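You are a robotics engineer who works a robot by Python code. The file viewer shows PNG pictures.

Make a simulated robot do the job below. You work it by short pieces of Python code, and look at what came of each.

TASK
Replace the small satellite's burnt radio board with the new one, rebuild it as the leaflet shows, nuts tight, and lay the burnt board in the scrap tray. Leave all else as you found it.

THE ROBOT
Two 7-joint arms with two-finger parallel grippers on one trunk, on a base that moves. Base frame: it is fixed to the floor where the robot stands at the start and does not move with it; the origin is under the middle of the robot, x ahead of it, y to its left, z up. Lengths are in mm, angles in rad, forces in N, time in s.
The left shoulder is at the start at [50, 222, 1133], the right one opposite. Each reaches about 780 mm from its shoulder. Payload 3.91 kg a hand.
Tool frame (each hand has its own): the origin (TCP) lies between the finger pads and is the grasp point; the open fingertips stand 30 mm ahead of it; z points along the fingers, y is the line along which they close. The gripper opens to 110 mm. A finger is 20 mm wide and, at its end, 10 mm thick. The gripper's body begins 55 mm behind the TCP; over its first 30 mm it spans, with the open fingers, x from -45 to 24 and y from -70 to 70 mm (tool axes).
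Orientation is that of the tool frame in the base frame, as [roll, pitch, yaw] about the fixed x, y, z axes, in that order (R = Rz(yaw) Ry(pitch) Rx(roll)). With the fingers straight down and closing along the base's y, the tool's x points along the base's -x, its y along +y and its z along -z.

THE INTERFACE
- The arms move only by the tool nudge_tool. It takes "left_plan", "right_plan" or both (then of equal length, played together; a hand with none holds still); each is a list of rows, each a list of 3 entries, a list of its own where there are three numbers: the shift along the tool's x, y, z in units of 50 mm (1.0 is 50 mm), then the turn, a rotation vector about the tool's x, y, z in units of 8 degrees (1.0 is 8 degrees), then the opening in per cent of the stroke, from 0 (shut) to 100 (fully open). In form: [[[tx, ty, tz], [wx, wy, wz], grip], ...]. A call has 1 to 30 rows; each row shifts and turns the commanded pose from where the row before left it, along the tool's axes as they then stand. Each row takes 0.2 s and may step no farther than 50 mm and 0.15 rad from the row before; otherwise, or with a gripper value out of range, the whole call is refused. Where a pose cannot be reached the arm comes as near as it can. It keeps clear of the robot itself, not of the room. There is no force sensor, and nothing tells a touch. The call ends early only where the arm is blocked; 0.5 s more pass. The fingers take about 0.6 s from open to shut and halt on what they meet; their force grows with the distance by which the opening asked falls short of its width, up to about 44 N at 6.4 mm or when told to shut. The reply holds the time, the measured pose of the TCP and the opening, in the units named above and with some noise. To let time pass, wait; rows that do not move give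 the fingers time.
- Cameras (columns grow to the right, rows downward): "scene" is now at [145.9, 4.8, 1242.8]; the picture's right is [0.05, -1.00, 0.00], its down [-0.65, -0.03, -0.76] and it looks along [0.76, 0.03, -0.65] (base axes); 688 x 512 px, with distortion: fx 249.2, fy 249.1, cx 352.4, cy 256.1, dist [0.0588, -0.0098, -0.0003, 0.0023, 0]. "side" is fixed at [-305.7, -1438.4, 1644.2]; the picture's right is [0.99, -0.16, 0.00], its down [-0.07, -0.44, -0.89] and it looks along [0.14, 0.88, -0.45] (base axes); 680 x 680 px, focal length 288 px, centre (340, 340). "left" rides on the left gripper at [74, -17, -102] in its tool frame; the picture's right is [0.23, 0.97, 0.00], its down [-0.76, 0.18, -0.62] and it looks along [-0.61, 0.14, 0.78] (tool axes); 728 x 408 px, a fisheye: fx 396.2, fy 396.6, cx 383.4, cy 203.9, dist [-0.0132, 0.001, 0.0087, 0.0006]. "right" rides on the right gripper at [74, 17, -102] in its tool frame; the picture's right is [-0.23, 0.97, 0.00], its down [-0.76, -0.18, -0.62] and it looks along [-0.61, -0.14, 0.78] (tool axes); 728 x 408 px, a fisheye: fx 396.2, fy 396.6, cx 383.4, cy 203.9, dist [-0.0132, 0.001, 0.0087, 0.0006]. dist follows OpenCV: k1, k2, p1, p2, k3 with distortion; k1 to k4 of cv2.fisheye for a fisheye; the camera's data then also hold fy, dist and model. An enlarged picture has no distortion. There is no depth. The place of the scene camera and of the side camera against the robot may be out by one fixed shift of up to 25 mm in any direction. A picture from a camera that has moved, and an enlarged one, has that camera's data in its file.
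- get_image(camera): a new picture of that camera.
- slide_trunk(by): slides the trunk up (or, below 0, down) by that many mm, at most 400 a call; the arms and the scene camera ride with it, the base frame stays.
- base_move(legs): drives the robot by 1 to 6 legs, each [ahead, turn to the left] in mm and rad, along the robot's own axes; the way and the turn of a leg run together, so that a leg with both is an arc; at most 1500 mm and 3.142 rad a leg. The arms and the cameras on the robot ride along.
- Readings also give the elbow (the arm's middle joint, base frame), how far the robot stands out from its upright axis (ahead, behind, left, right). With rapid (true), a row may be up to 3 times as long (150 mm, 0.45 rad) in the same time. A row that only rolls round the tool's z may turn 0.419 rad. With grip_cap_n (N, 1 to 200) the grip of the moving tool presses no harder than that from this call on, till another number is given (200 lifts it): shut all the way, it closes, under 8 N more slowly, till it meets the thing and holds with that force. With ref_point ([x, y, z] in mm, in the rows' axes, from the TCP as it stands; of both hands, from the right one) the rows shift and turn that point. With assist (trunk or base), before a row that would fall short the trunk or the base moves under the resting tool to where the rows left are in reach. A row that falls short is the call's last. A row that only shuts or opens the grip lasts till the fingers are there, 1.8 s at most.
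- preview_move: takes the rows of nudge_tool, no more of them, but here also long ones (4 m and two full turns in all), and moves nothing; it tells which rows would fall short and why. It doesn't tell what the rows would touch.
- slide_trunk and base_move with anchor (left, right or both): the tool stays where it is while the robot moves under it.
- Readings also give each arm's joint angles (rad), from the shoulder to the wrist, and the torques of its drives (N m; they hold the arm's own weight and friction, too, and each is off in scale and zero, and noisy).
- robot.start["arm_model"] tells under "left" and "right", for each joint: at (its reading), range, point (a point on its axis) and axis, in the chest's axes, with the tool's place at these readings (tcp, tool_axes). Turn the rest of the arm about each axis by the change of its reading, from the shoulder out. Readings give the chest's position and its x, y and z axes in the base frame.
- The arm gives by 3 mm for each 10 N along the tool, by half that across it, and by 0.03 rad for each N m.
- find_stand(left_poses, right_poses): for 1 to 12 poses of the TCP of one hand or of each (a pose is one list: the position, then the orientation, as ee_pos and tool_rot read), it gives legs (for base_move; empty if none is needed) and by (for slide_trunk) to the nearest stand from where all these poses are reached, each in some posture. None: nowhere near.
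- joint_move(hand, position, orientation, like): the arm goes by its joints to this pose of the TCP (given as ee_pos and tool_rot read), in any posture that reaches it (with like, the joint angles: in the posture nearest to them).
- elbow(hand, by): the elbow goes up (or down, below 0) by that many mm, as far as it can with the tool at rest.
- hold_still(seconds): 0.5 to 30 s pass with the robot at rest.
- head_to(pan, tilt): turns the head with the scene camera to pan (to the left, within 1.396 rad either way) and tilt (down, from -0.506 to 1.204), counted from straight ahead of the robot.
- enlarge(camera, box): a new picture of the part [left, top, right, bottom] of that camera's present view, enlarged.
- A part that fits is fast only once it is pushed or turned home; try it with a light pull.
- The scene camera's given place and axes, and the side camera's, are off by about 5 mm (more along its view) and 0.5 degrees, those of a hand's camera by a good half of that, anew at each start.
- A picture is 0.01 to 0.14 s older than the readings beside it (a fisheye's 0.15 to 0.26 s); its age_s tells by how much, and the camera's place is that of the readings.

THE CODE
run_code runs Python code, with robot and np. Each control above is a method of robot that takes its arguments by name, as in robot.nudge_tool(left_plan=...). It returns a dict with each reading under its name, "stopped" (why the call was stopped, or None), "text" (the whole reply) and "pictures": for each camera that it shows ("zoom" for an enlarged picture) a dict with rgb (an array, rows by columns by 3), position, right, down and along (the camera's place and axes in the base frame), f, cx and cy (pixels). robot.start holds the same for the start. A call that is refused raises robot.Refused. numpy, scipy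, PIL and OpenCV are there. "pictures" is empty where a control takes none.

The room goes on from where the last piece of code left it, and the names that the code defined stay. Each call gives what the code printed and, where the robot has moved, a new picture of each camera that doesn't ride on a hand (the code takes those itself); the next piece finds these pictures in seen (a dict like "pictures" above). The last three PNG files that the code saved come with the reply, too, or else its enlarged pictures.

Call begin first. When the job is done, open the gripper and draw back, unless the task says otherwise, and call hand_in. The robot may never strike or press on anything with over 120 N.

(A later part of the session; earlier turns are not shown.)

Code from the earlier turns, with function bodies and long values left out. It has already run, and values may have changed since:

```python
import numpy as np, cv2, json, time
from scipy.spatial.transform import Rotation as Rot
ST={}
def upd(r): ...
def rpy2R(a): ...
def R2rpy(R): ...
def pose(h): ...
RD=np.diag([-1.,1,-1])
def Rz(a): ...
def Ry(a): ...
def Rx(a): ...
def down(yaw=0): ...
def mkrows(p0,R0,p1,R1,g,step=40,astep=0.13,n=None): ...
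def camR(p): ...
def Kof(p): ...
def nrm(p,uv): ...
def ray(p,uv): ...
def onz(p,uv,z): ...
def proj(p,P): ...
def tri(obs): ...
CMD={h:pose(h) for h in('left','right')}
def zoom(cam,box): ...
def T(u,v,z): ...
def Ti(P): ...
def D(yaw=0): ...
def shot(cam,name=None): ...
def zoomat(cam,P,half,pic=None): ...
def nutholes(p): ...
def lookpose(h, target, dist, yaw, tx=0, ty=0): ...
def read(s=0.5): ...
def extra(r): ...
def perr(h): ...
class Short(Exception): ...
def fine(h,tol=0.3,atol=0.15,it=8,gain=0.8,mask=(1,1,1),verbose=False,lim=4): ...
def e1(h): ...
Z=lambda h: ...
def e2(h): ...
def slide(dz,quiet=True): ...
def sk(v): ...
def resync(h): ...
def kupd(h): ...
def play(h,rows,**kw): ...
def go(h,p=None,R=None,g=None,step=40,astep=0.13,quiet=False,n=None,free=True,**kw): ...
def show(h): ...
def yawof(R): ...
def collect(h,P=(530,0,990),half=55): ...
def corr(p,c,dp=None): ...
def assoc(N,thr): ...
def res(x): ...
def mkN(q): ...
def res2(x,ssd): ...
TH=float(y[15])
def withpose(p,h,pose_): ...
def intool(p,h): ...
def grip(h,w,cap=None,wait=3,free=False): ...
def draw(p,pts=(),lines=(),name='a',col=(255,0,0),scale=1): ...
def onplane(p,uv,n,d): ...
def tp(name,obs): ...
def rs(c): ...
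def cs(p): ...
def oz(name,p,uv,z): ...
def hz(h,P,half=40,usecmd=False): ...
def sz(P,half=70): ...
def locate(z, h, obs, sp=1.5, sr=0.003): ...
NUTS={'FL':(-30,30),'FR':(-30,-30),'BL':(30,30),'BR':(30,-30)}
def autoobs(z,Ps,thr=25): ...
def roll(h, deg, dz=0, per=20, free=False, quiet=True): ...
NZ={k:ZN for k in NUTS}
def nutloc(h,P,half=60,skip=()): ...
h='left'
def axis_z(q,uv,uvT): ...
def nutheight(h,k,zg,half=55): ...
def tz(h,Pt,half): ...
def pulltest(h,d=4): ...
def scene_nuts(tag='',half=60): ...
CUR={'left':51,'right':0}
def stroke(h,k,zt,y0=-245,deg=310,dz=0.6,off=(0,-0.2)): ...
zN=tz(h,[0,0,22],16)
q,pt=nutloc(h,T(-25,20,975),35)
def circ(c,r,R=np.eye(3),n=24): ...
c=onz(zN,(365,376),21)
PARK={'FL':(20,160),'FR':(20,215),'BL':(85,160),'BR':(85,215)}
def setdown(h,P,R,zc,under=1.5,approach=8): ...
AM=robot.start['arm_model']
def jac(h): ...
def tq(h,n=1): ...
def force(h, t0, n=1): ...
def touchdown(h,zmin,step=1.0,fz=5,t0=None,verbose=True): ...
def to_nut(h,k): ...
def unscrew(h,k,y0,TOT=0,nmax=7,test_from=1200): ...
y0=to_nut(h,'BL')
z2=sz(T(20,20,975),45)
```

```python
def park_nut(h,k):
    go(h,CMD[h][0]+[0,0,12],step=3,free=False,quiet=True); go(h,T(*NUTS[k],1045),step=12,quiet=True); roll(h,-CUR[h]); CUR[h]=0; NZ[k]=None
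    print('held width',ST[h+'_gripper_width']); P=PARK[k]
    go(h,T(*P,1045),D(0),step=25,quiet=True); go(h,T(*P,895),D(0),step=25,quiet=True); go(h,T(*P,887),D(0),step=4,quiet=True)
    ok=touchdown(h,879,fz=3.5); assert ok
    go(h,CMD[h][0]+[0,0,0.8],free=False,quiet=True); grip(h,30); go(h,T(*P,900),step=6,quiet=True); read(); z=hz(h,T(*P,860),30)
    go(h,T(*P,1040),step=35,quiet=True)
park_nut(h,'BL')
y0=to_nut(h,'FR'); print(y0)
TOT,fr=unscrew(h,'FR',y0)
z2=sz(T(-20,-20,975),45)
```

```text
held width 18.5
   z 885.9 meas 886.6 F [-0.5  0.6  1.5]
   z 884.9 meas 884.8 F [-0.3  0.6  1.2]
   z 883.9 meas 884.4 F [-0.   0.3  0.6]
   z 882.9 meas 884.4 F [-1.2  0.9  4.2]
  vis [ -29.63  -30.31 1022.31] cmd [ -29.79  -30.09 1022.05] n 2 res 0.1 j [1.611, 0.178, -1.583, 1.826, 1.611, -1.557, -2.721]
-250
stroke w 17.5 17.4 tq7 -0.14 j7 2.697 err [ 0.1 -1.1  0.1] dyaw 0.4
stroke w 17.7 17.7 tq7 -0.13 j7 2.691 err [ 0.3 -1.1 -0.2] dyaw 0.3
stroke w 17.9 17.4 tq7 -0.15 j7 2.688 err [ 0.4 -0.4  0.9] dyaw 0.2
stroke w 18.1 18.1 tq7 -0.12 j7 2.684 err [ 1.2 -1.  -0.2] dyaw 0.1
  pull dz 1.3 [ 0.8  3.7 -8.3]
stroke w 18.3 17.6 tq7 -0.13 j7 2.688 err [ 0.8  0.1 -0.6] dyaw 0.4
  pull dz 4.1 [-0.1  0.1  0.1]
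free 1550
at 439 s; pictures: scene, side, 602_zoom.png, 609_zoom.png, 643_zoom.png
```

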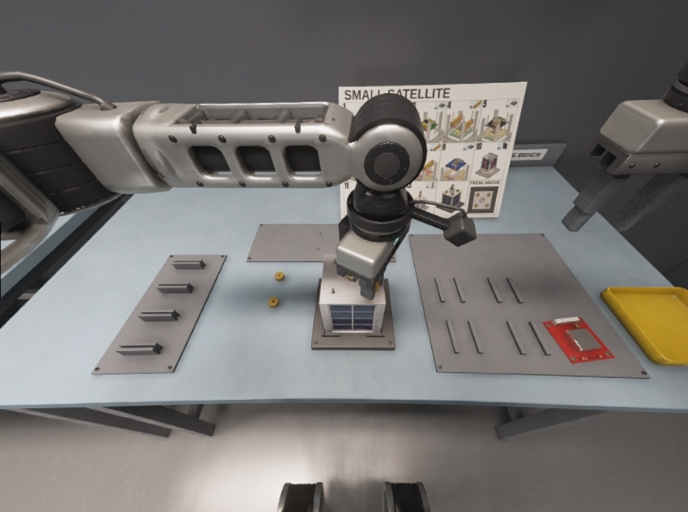

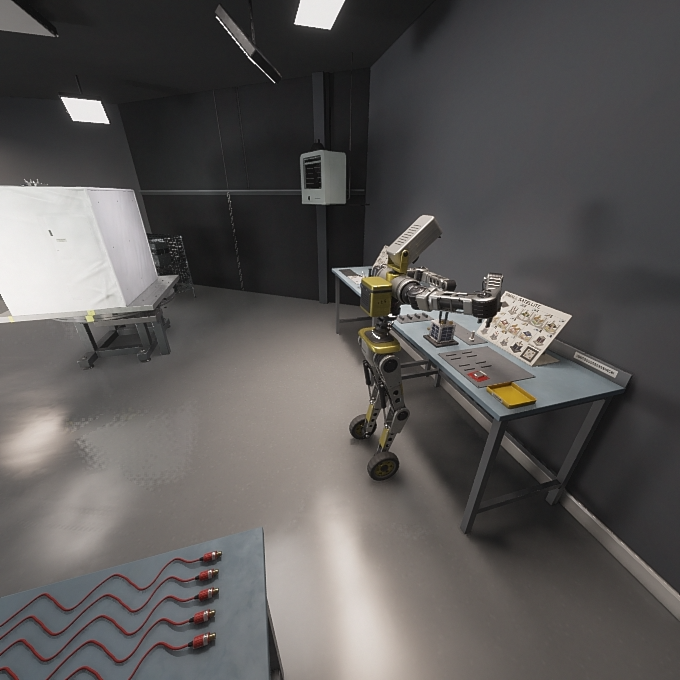

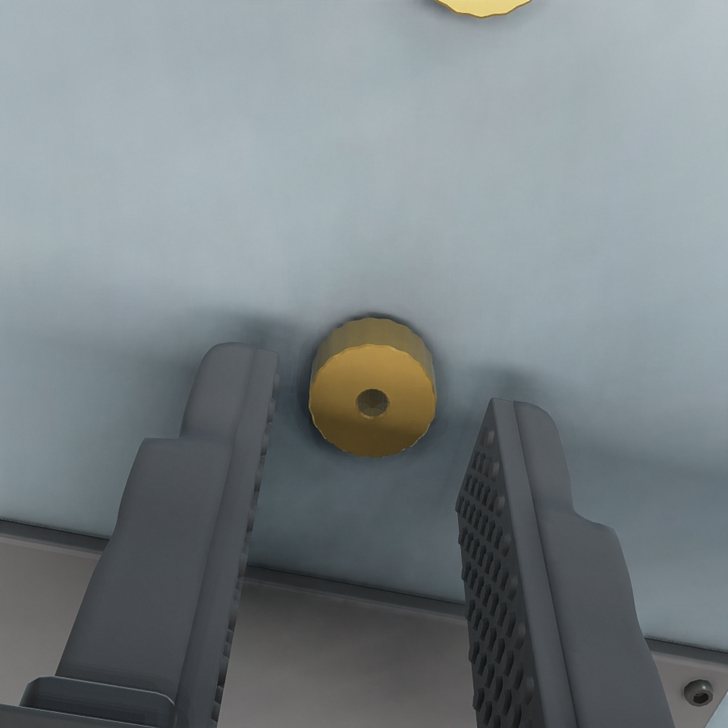

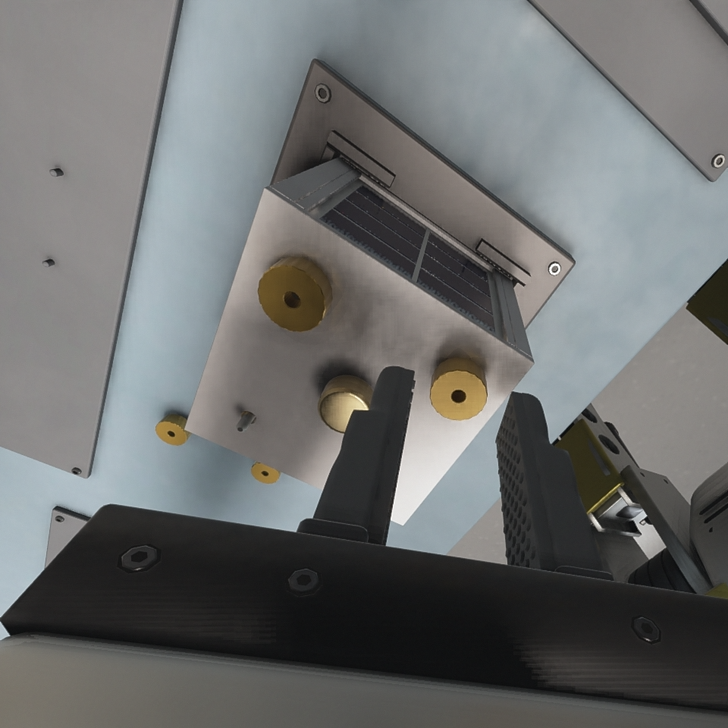

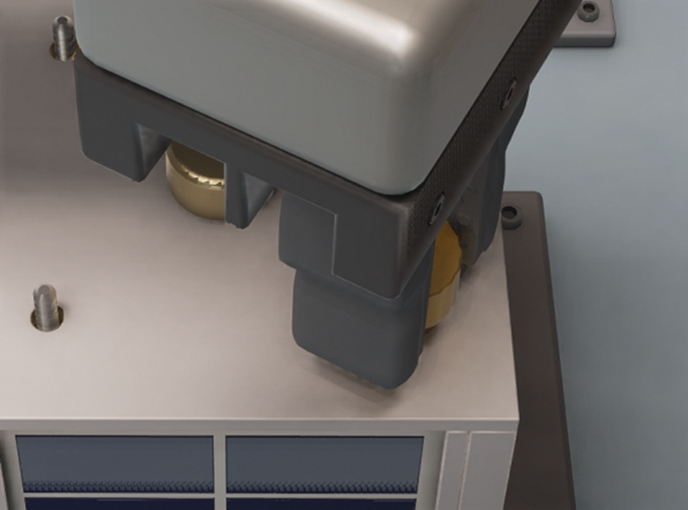

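```python
park_nut(h,'FR')
y0=to_nut(h,'BR'); print(y0)
TOT,fr=unscrew(h,'BR',y0)
z2=sz(T(0,0,975),70); show('right'); print(ST['chest position'])
```

```text
held width 17.5
   z 886.0 meas 887.0 F [ 0.2 -0.  -0.3]
   z 885.0 meas 885.6 F [-0.2  0.   0.8]
   z 884.0 meas 883.7 F [-0.4  0.3  1.1]
   z 883.0 meas 883.2 F [-0.4 -0.6  2.5]
   z 882.0 meas 883.2 F [-1.4  0.5  6.8]
  vis [  30.57  -29.16 1021.72] cmd [  30.11  -29.99 1021.85] n 1 res 0.0 j [1.527, 0.157, -1.504, 1.599, 1.532, -1.632, -2.724]
-238
stroke w 18.5 18.4 tq7 -0.14 j7 2.676 err [-1.2  1.2  0.7] dyaw 0.3
stroke w 18.3 18.5 tq7 -0.13 j7 2.669 err [-0.2 -0.7 -1. ] dyaw 0.2
stroke w 18.5 18.5 tq7 -0.13 j7 2.669 err [-0.1 -0.5 -1.5] dyaw 0.2
stroke w 18.7 18.7 tq7 -0.12 j7 2.667 err [ 0.3 -1.5  0.1] dyaw 0.1
  pull dz 0.3 [ -1.1   0.4 -10.1]
stroke w 18.6 18.6 tq7 -0.15 j7 2.665 err [1.5 1.2 1.1] dyaw 0.2
  pull dz 2.6 [ 0.3  0.2 -0.2]
free 1550
right T [  -1.1 -298.8 1109.4] yaw -0.1 w 43.5 err [-0.9  0.9 -0.7] [-0.03  0.   -0.12] t 502.9
[165.9, -46.8, 1213.6]
at 503 s; pictures: scene, side, 662_zoom.png, 669_zoom.png, 703_zoom.png
```

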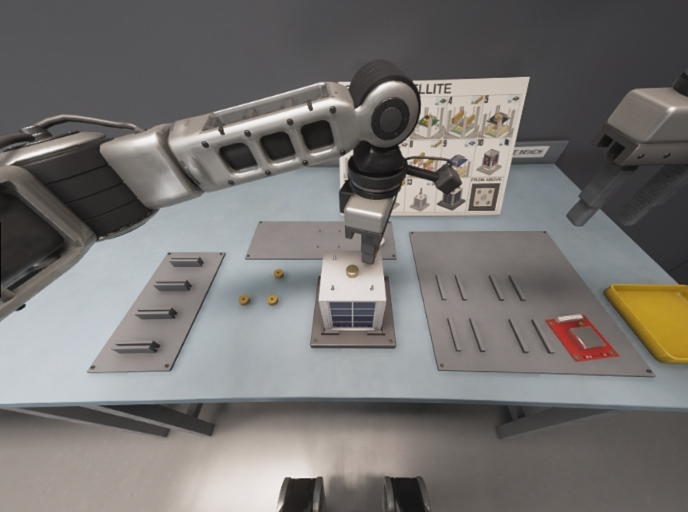

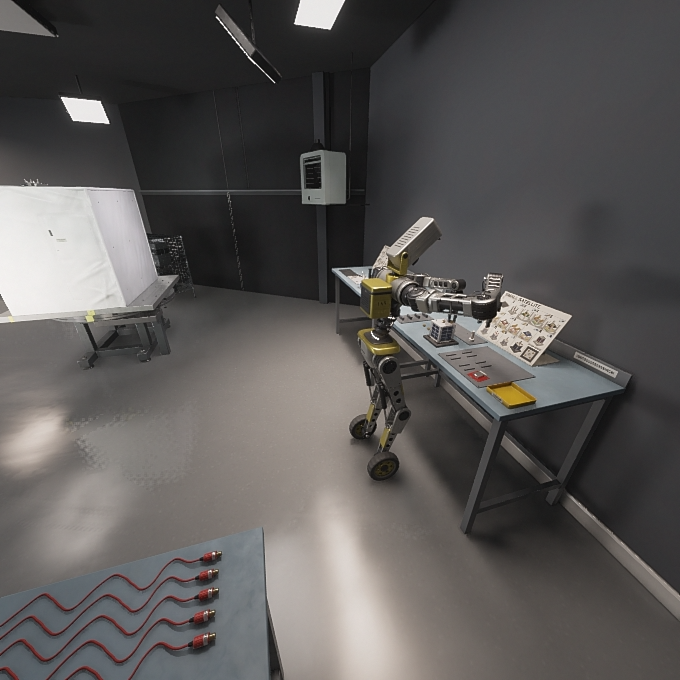

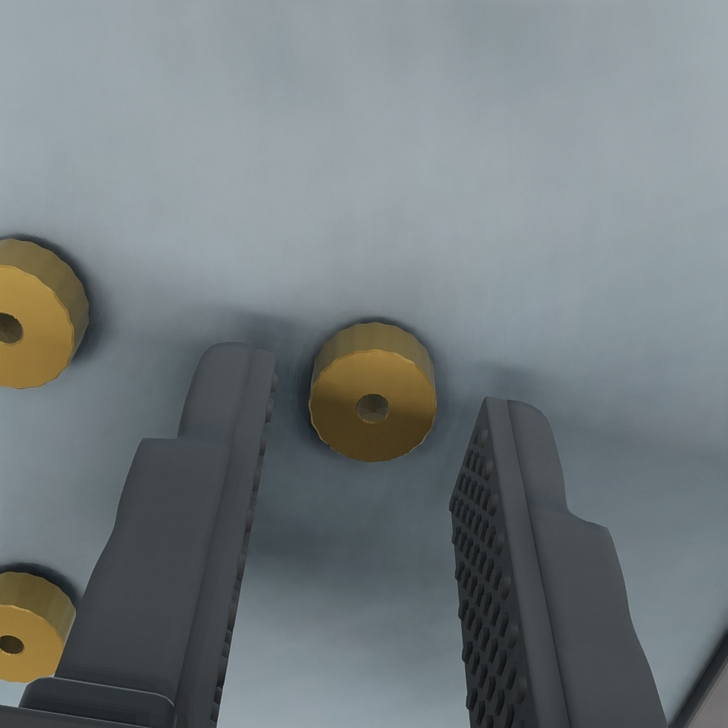

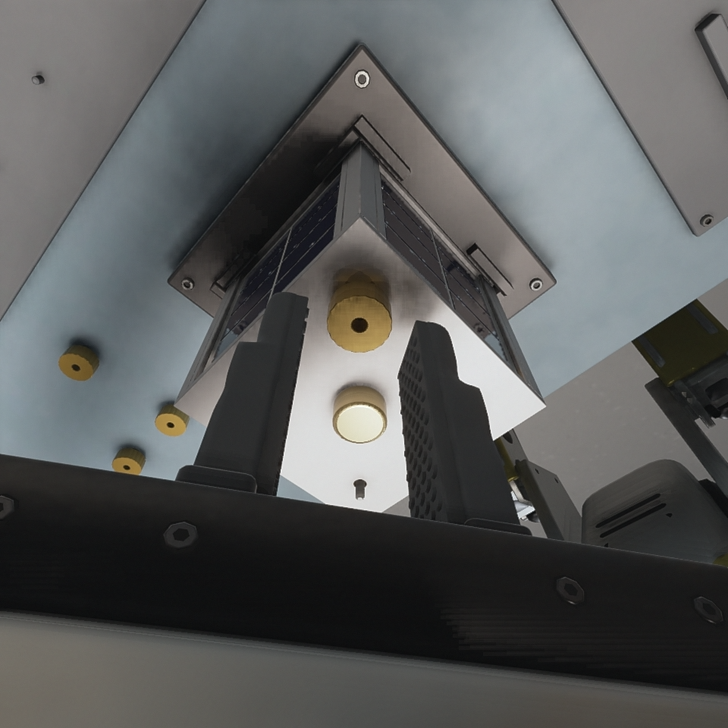

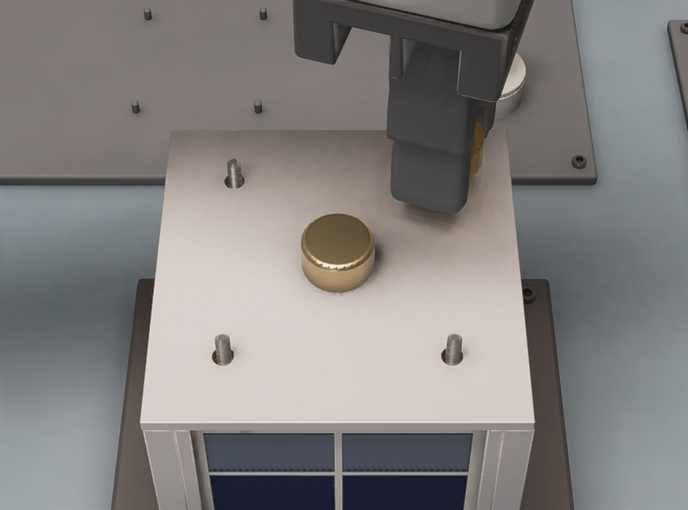

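```python
park_nut(h,'BR')
go(h,T(0,0,1040),D(0),g=32/1.1,step=35); go(h,T(0,0,1020),D(0)); go(h,T(0,0,1002.5),D(0),step=6); read()
zl=hz(h,T(-10,0,975),50); zs=sz(T(0,0,975),70)
```

```text
held width 18.6
   z 886.0 meas 886.3 F [-0.3  0.   0.5]
   z 885.0 meas 885.3 F [-0.1  0.2  0.5]
   z 884.0 meas 885.2 F [ 0.5 -0.1 -0.7]
   z 883.0 meas 883.8 F [-0.1  0.1  0.6]
   z 882.0 meas 883.6 F [-1.2  0.4  3. ]
   z 881.0 meas 883.6 F [-1.6  0.9  5.2]
left T [   2.4   -1.9 1039.8] yaw 0.5 w 31.7 err [ 2.4 -1.9 -0.2] [ 0.26 -0.17  0.49] t 520.3
left T [   2.5   -1.1 1020.4] yaw 0.4 w 31.7 err [ 2.5 -1.1  0.4] [ 0.15 -0.23  0.38] t 520.9
left T [  -0.4    0.6 1003.1] yaw 0.3 w 31.7 err [-0.4  0.6  0.6] [ 0.15 -0.23  0.26] t 521.8
at 522 s; pictures: scene, side, 723_zoom.png, 730_zoom.png, 732_zoom.png
```

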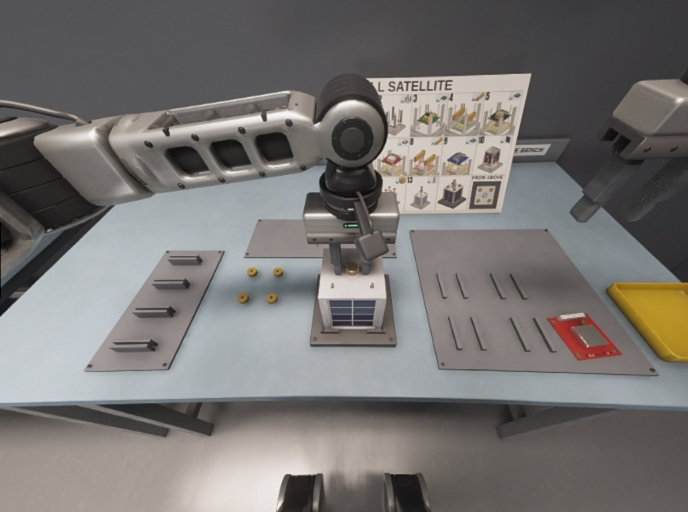

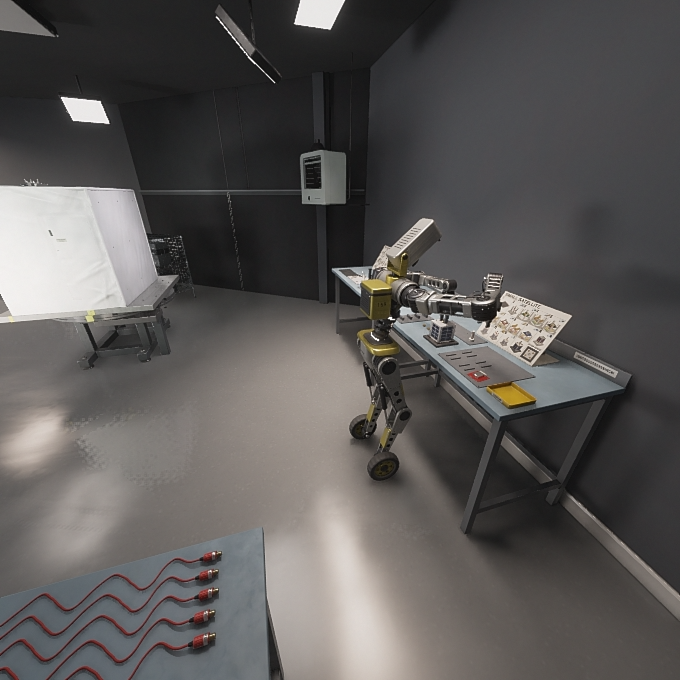

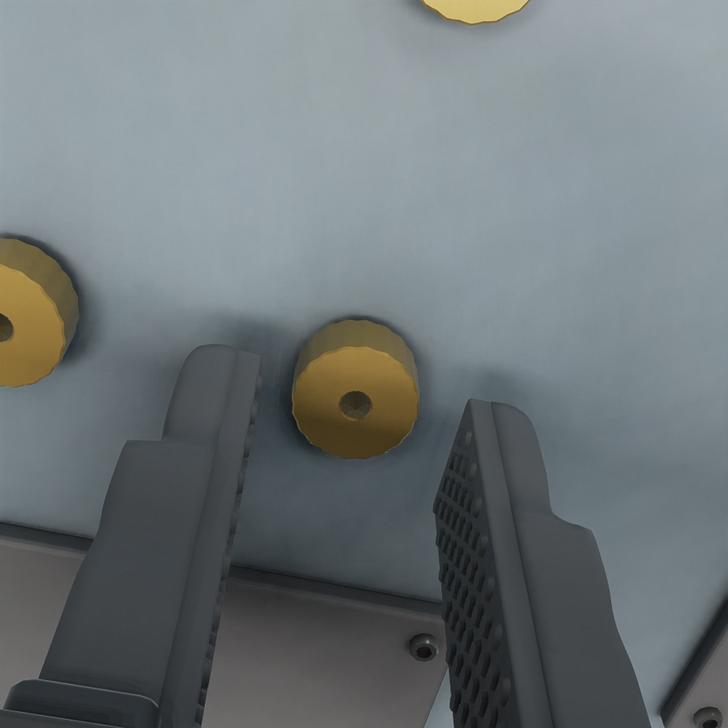

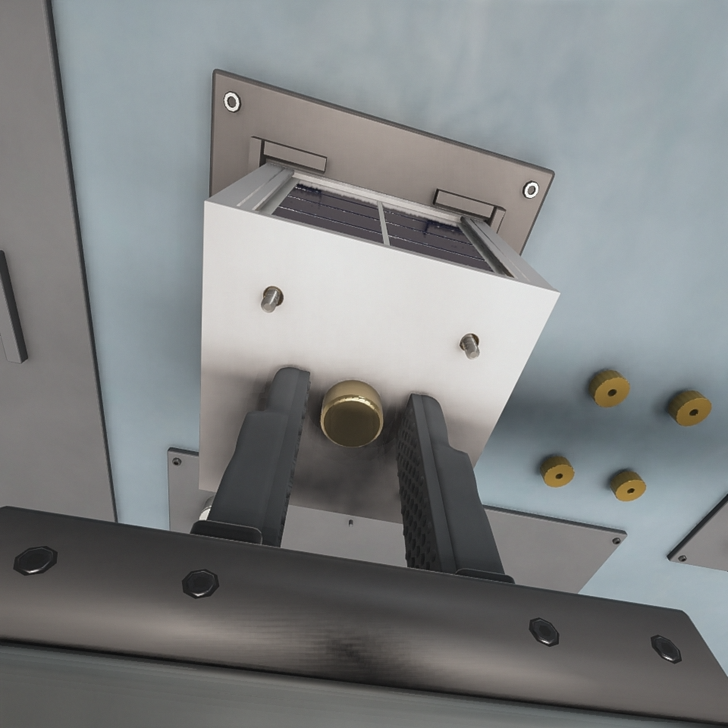

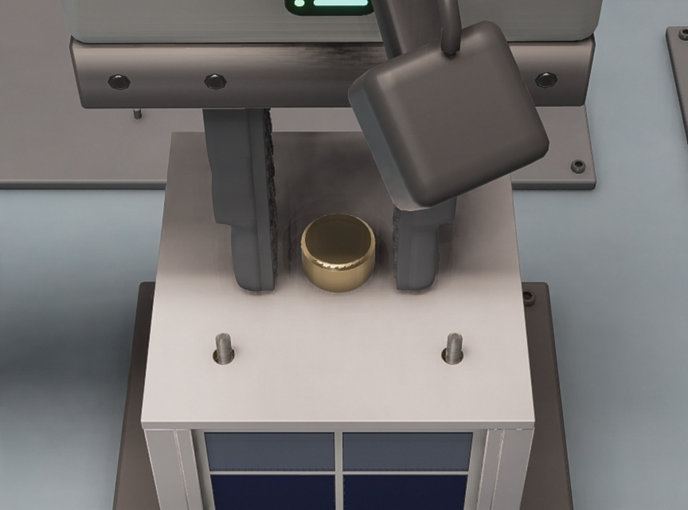

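```python
SCR={'FL':(-66,66),'FR':(-66,-66),'BL':(66,66),'BR':(66,-66)}; ZSC=865.6
def ptool(tag,res):
    q,(pt,Rt),e=res; w=np.rad2deg(Rot.from_matrix(Rt@CMD[h][1].T).as_rotvec()@Rz(TH))
    print(tag,'vis',Ti(pt).round(2),'cmd',Ti(CMD[h][0]).round(2),'rot',w.round(2),'res %.1f'%e); return q,pt,Rt
q,pt,Rt=ptool('lid',locate(zl,h,[((232,102),T(-66,-66,ZSC)),((531,189.5),T(-66,66,ZSC)),((204.5,202),T(-50,-50,970.4)),((560,293),T(-50,50,970.4))]))
def liftoff(h,dz,step=4,flim=9,t0=None,verbose=True):
    if t0 is None: t0=tq(h,2)
    z1=CMD[h][0][2]+dz
    while CMD[h][0][2]<z1-1e-6:
        s=min(step,z1-CMD[h][0][2]); go(h,CMD[h][0]+[0,0,s],free=False,quiet=True,step=2.5); F=force(h,t0)
        if verbose: print('   z %.1f err'%CMD[h][0][2],((pose(h)[0]-CMD[h][0])@Rz(TH)).round(1),'F',F.round(1))
        if F[2]<-flim: print('SNAG'); return False
    return True
go(h,CMD[h][0]+(T(0,0,1002.3)-pt),free=False); t0=tq(h,2)
print(grip(h,0,cap=200,wait=4)); 
zl0=hz(h,T(-10,0,975),50)
ok=liftoff(h,32,t0=t0); zs=sz(T(0,0,975),80)
```

```text
lid vis [  -0.94    0.6  1003.04] cmd [  -0.04    0.07 1002.57] rot [ 0.36 -0.46  0.14] res 0.7
left T [   0.8    0.2 1001.9] yaw 0.4 w 31.7 err [-0.1  0.7  0.1] [ 0.15 -0.23  0.38] t 522.8
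18.7
   z 1005.8 err [-0.8  1.3 -0.3] F [ 0.4 -0.6 -2.6]
   z 1009.8 err [-0.6  0.2 -0.4] F [ 0.3 -0.4 -2.2]
   z 1013.8 err [0.2 0.9 0.1] F [ 0.4 -0.3 -2.1]
   z 1017.8 err [-0.7  0.8 -0.4] F [ 0.1 -0.6 -2.1]
   z 1021.8 err [-0.4  0.7 -1. ] F [ 0.4 -0.6 -2.7]
   z 1025.8 err [ 0.4  0.7 -0.3] F [ 0.2 -0.5 -2.3]
   z 1029.8 err [ 1.4 -0.2  0.6] F [ 0.3 -0.6 -3. ]
   z 1033.8 err [-0.9  0.3  0.2] F [ 0.2 -0.5 -2.3]
at 531 s; pictures: scene, side, 738_zoom.png, 748_zoom.png
```

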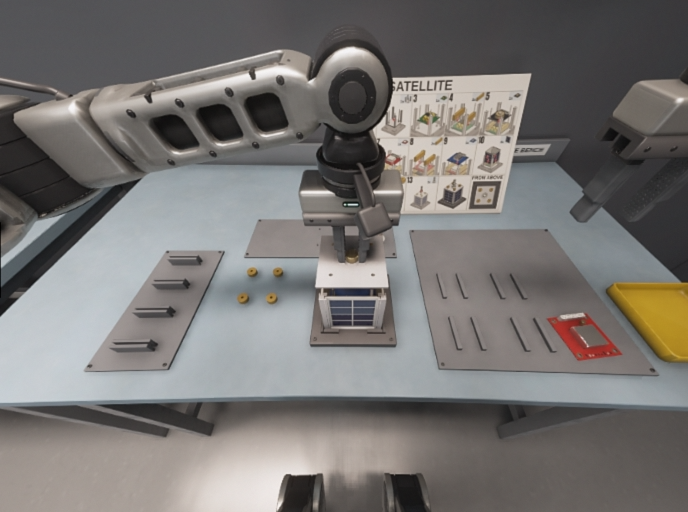

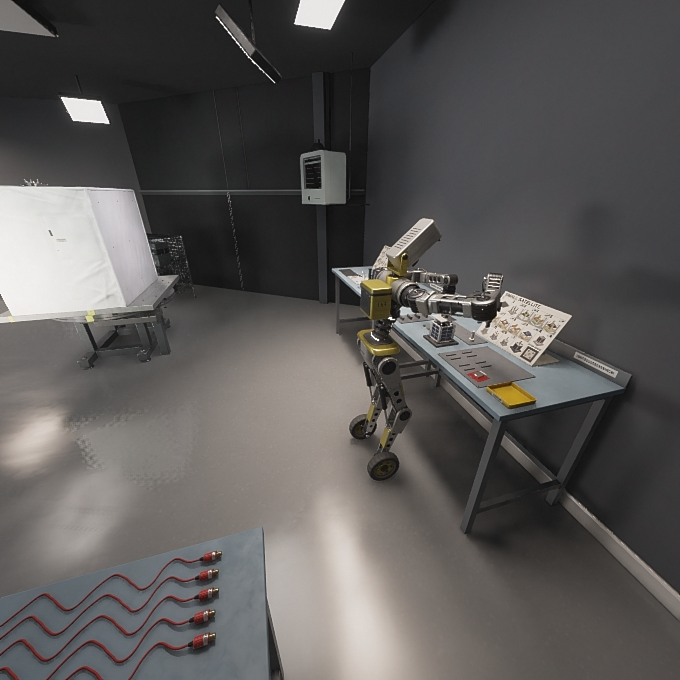

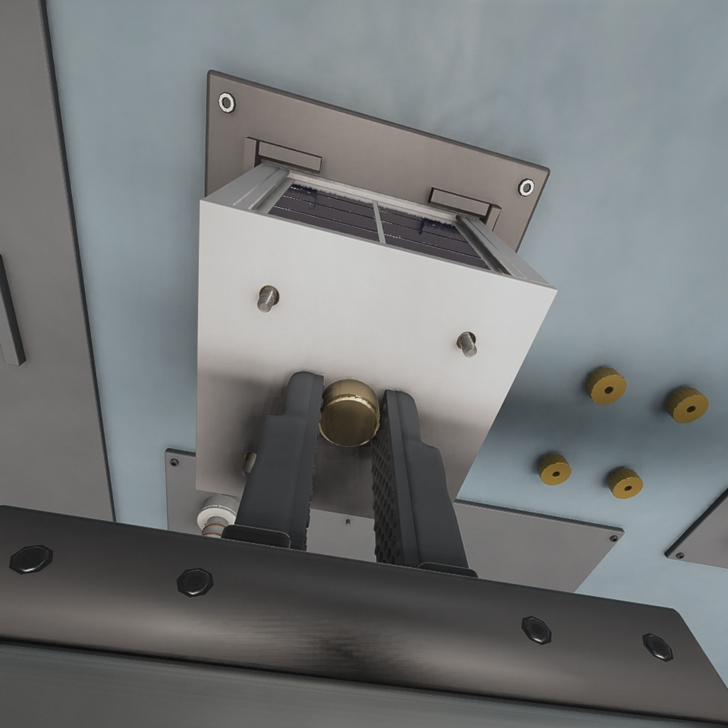

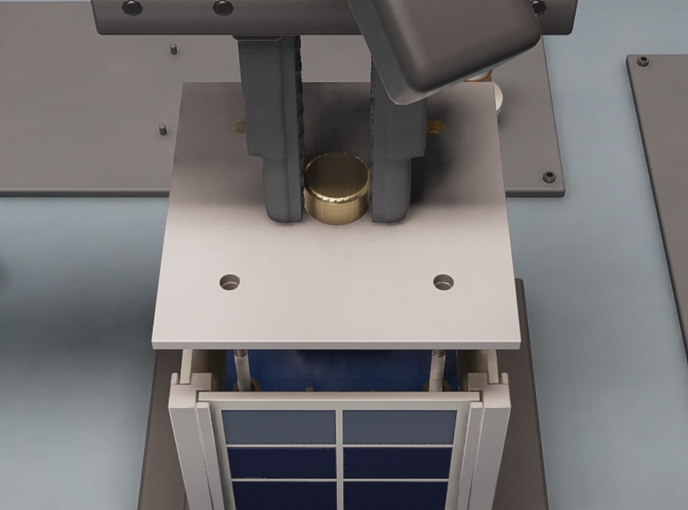

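```python
ok=liftoff(h,12,t0=t0,verbose=False); go(h,T(0,0,1085),step=10)
zLid=tz(h,[10,0,32],55)
# right hand looks from the right, level
Rr=Rz(TH-0)@np.array([[0,-1,0],[0,0,1],[-1,0,0.]])
print(Rr.round(2))
zz=zoomat('side',T(0,0,1000),110)
```

```text
left T [  -0.8    0.7 1086.3] yaw -0.1 w 18.7 err [-0.8  0.7  1.3] [ 0.15 -0.17 -0.08] t 534.2
[[ 0.   -0.99 -0.12]
 [ 0.   -0.12  0.99]
 [-1.    0.    0.  ]]
at 534 s; pictures: scene, side, 755_zoom.png, 757_zoom.png
```

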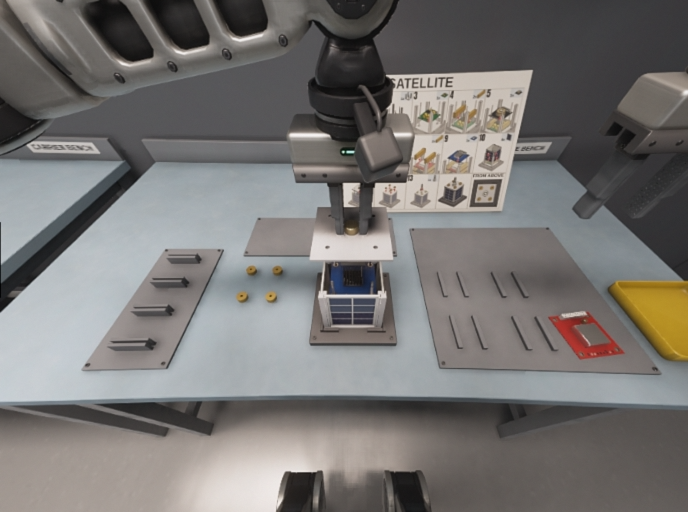

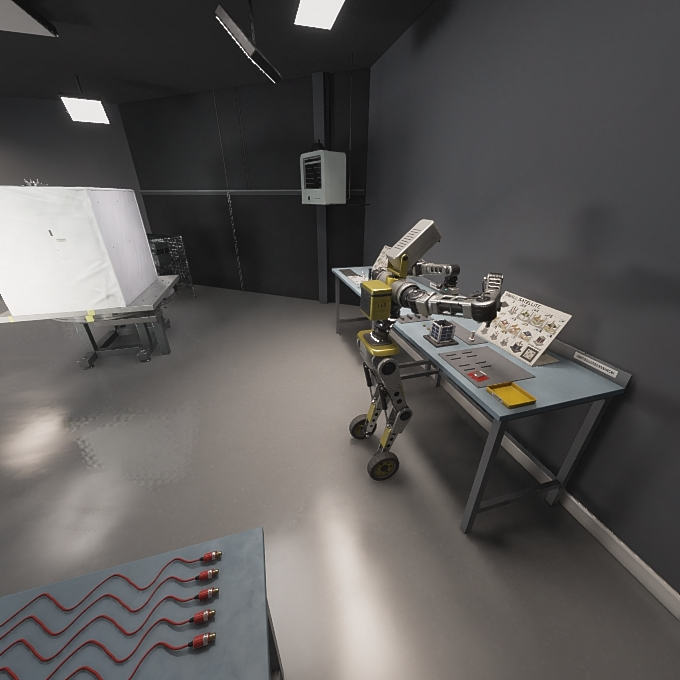

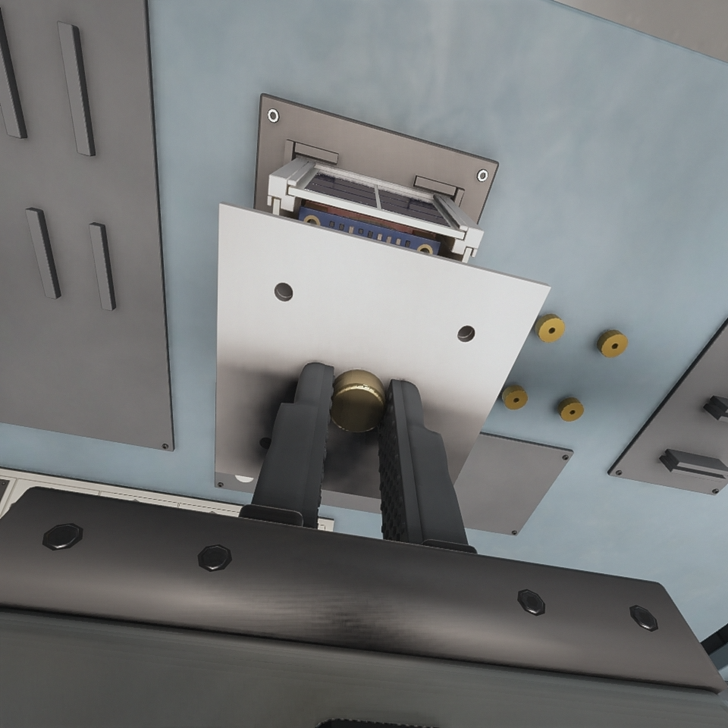

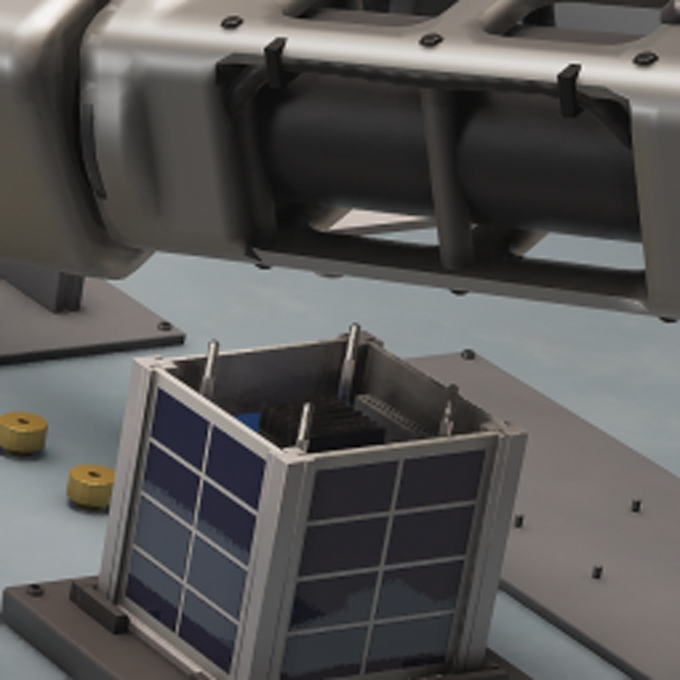

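```python
LIDP=(192,185)
go(h,T(*LIDP,1085),D(0),step=25); go(h,T(*LIDP,935),D(0),step=20)
zs=sz(T(*LIDP,880),70); zz=zoomat('side',T(*LIDP,880),110)
ok=touchdown(h,884,step=2,fz=4); print(ok)
zs=sz(T(*LIDP,870),70)
```

```text
left T [ 192.4  186.  1085.3] yaw 0.1 w 18.7 err [0.4 1.  0.3] [-0.15 -0.    0.15] t 536.8
left T [192.9 183.  933.2] yaw 0.3 w 18.7 err [ 0.9 -2.  -1.8] [-0.15 -0.06  0.26] t 538.8
   z 932.7 meas 931.9 F [-0.6  0.3  1. ]
   z 930.7 meas 930.8 F [-0.5  0.4  1.3]
   z 928.7 meas 927.6 F [-0.7  0.4  1. ]
   z 926.7 meas 925.3 F [-0.6  0.4  1.3]
   z 924.7 meas 924.0 F [-0.6  0.5  1.3]
   z 922.7 meas 922.7 F [-0.5  0.3  0.9]
   z 920.7 meas 920.6 F [-0.6  0.5  1. ]
   z 918.7 meas 918.6 F [-0.4  0.4  1.2]
   z 916.7 meas 916.7 F [-0.6  0.5  1.2]
   z 914.7 meas 915.1 F [-0.6  0.3  1.3]
   z 912.7 meas 912.2 F [-0.5  0.3  1.4]
   z 910.7 meas 911.8 F [-0.9  1.3  5.4]
True
at 545 s; pictures: scene, side, 762_zoom.png, 764_zoom.png, 779_zoom.png
```

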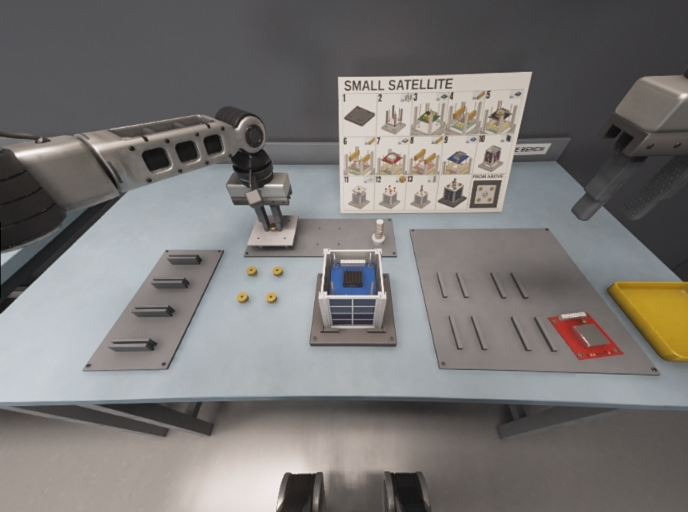

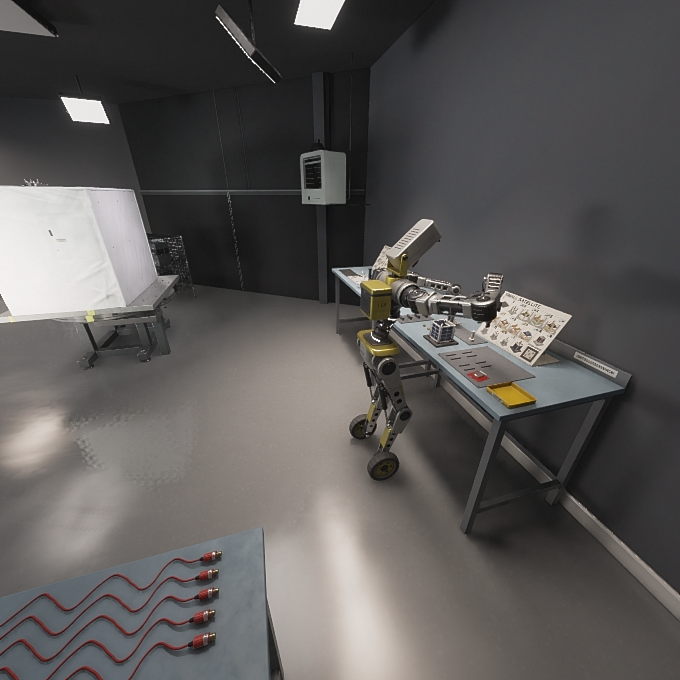

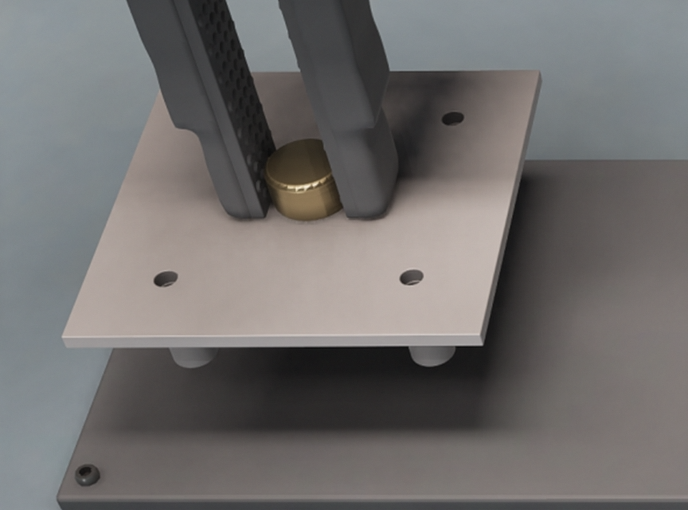

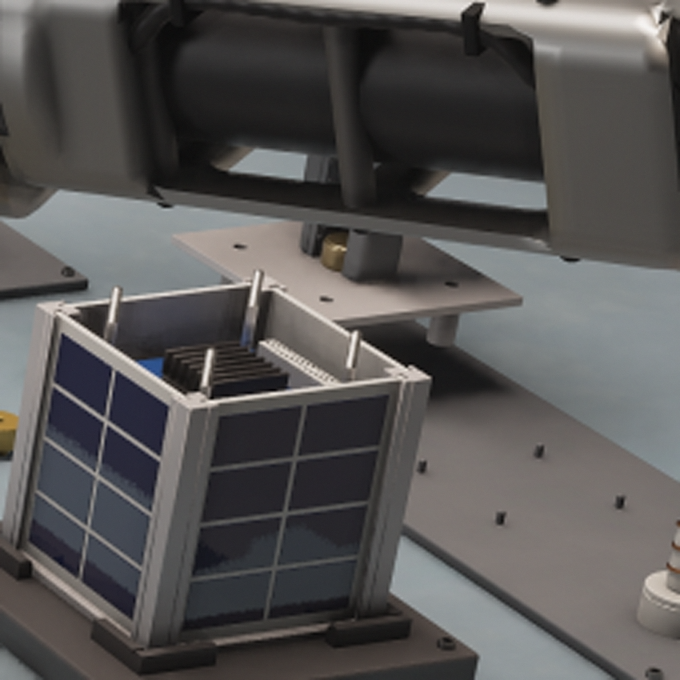

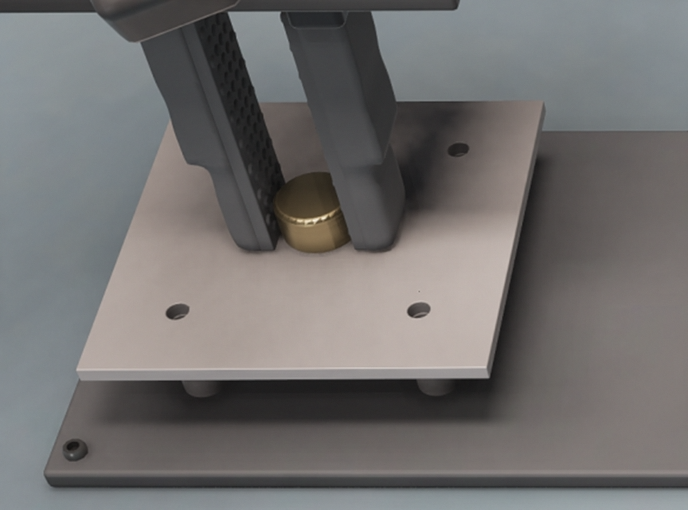

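```python
go(h,CMD[h][0]+[0,0,0.8],free=False,quiet=True); LIDZ=CMD[h][0][2]; grip(h,32); go(h,T(*LIDP,930),step=6,quiet=True); go(h,T(*LIDP,1040),step=35,quiet=True)
go(h,T(-20,300,1110),D(0))
h='right'
go(h,T(0,-100,1100),D(0),g=100,quiet=True)
IV=[]
for p,R in [(T(45,0,1075),Rz(TH)@Ry(22)@RD),(T(-10,0,1060),D(0)),(T(0,10,1060),D(-90))]:
    go(h,p,R); read(); IV.append(hz(h,T(0,0,955),48))
```

```text
left T [ -20.8  300.6 1108.7] yaw 0.2 w 31.5 err [-0.8  0.6 -1.3] [ 0.03 -0.34  0.2 ] t 551.1
right T [  45.5    0.3 1073. ] yaw -0.1 w 109.6 err [ 0.5  0.3 -2. ] [-0.14  0.46 -0.08] t 553.6
right T [  -8.1   -0.9 1061.6] yaw -0.3 w 109.6 err [ 1.9 -0.9  1.6] [-0.03 -0.29 -0.25] t 555.1
right T [   0.2    9.7 1060.4] yaw -90.0 w 109.6 err [ 0.2 -0.3  0.4] [ 0.11  0.15 -0.05] t 558.5
at 559 s; pictures: scene, side, 790_zoom.png, 794_zoom.png, 798_zoom.png
```

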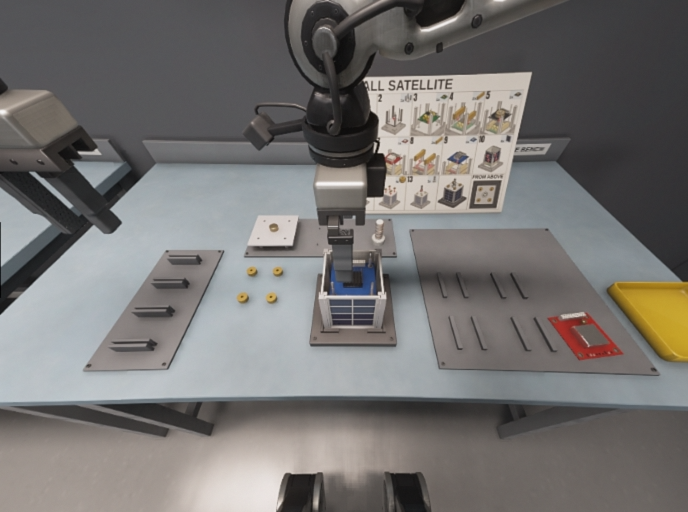

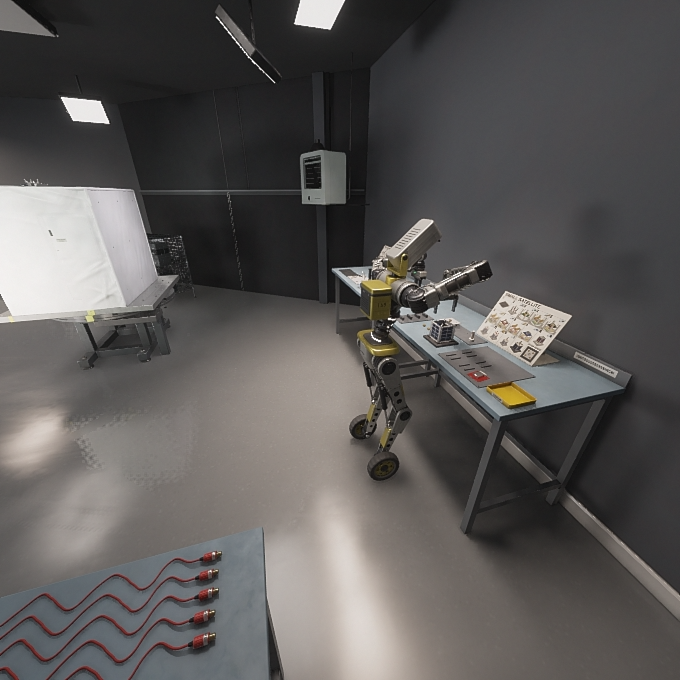

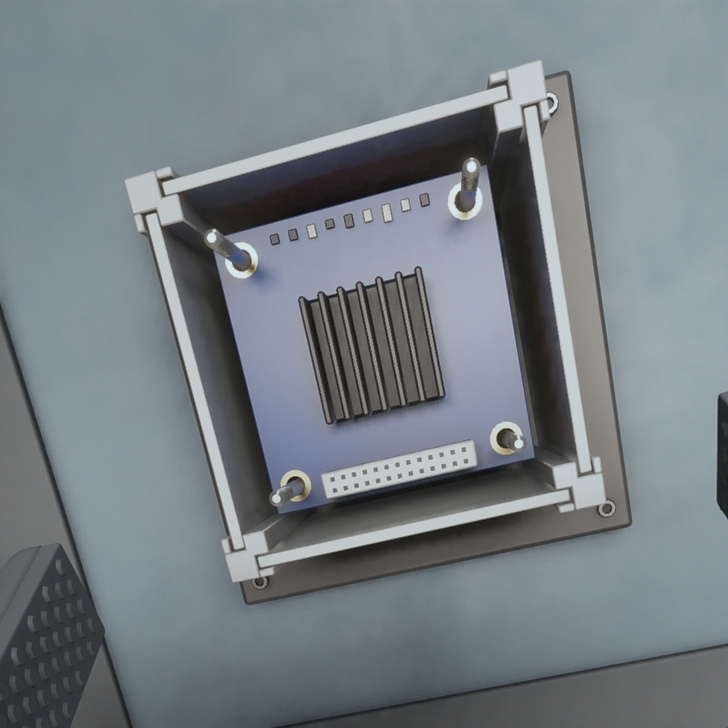

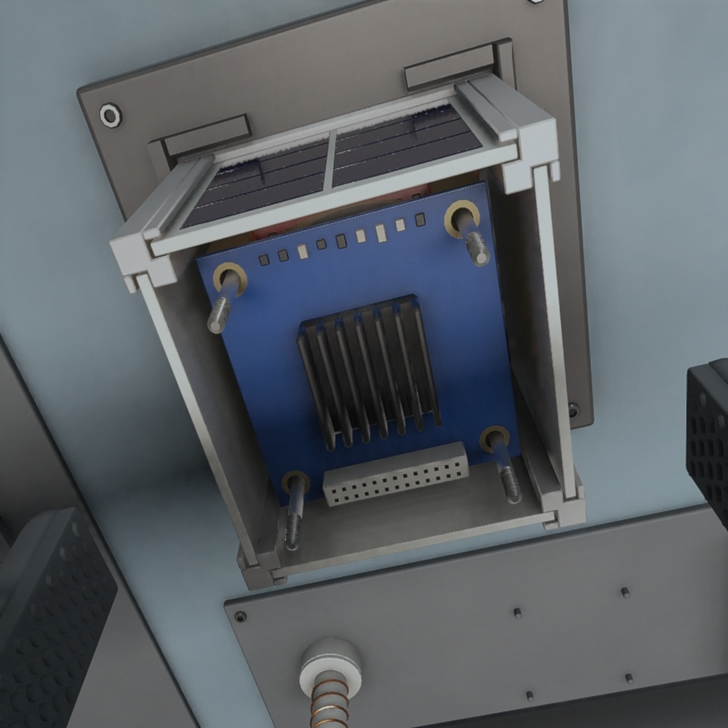

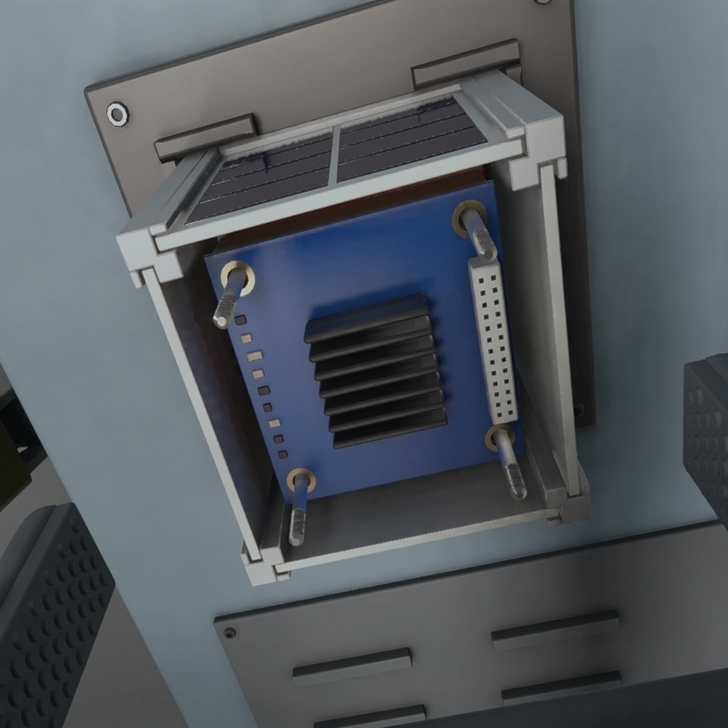

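```python
ZR=979.3
a,_,_=locate(IV[0],h,[((551,102),T(-66,66,ZSC)),((606,508),T(66,66,ZSC)),((212,236),T(-30,-30,ZR)),((471,164),T(-30,30,ZR)),((276,498),T(30,-30,ZR)),((518,442),T(30,30,ZR))]); print(_)
b,_,e=locate(IV[1],h,[((110,115),T(-66,-66,ZSC)),((215,327),T(-30,-30,ZR)),((482,259),T(-30,30,ZR)),((292,545),T(30,-30,ZR)),((516,499),T(30,30,ZR))]); print(e)
c,_,e=locate(IV[2],h,[((118,113),T(-66,66,ZSC)),((221,321),T(-30,30,ZR)),((489,253),T(30,30,ZR)),((296,541),T(-30,-30,ZR)),((520,495),T(30,-30,ZR))]); print(e)
tp('post FR outer',[(a,(124,179)),(b,(109,242)),(c,(252,586))])
tp('post FL outer',[(a,(541,61)),(b,(556,118)),(c,(116,235))])
tp('board FL',[(a,(486,165)),(b,(486,182)),(c,(205,256))])
tp('hole FL',[(a,(464,201)),(b,(461,218)),(c,(237,278))])
tp('hole BL',[(a,(507,438)),(b,(495,440)),(c,(468,218))])
tp('sink top FL',[(a,(421,268)),(b,(423,305)),(c,(305,341))])
tp('sink top BR',[(a,(327,424)),(b,(331,450)),(c,(447,424))])
tp('conn top',[(a,(478,467)),(b,(469,475)),(c,(499,262))])
go(h,T(-12,-20,1040),Rz(TH)@Ry(18)@RD); read(); 
z1=hz(h,T(-43,-43,967),14); z2=hz(h,T(-43,43,967),14)
```

```text
1.8842591741274646
1.4025244499480323
0.5356569881201949
post FR outer [-49.7 -49.8 966.4] [0.28, 0.06, 0.31]
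post FL outer [-49.7  49.8 965.9] [0.22, 0.16, 0.15]
board FL [-36.7  36.3 943.9] [0.2, 0.16, 0.04]
hole FL [-30.3  29.3 943.8] [0.31, 0.07, 0.3]
hole BL [ 29.8  29.7 945.4] [0.34, 0.14, 0.44]
sink top FL [-15.9  15.3 958.1] [0.71, 1.18, 0.97]
sink top BR [ 15.5 -16.  958.4] [0.44, 0.45, 0.35]
conn top [ 35.   20.3 953.2] [0.47, 0.09, 0.4]
right T [ -10.2  -20.3 1041.3] yaw 0.0 w 109.6 err [ 1.8 -0.3  1.3] [-0.03  0.28  0.04] t 562.0
at 562 s; pictures: scene, side, 803_zoom.png, 805_zoom.png
```

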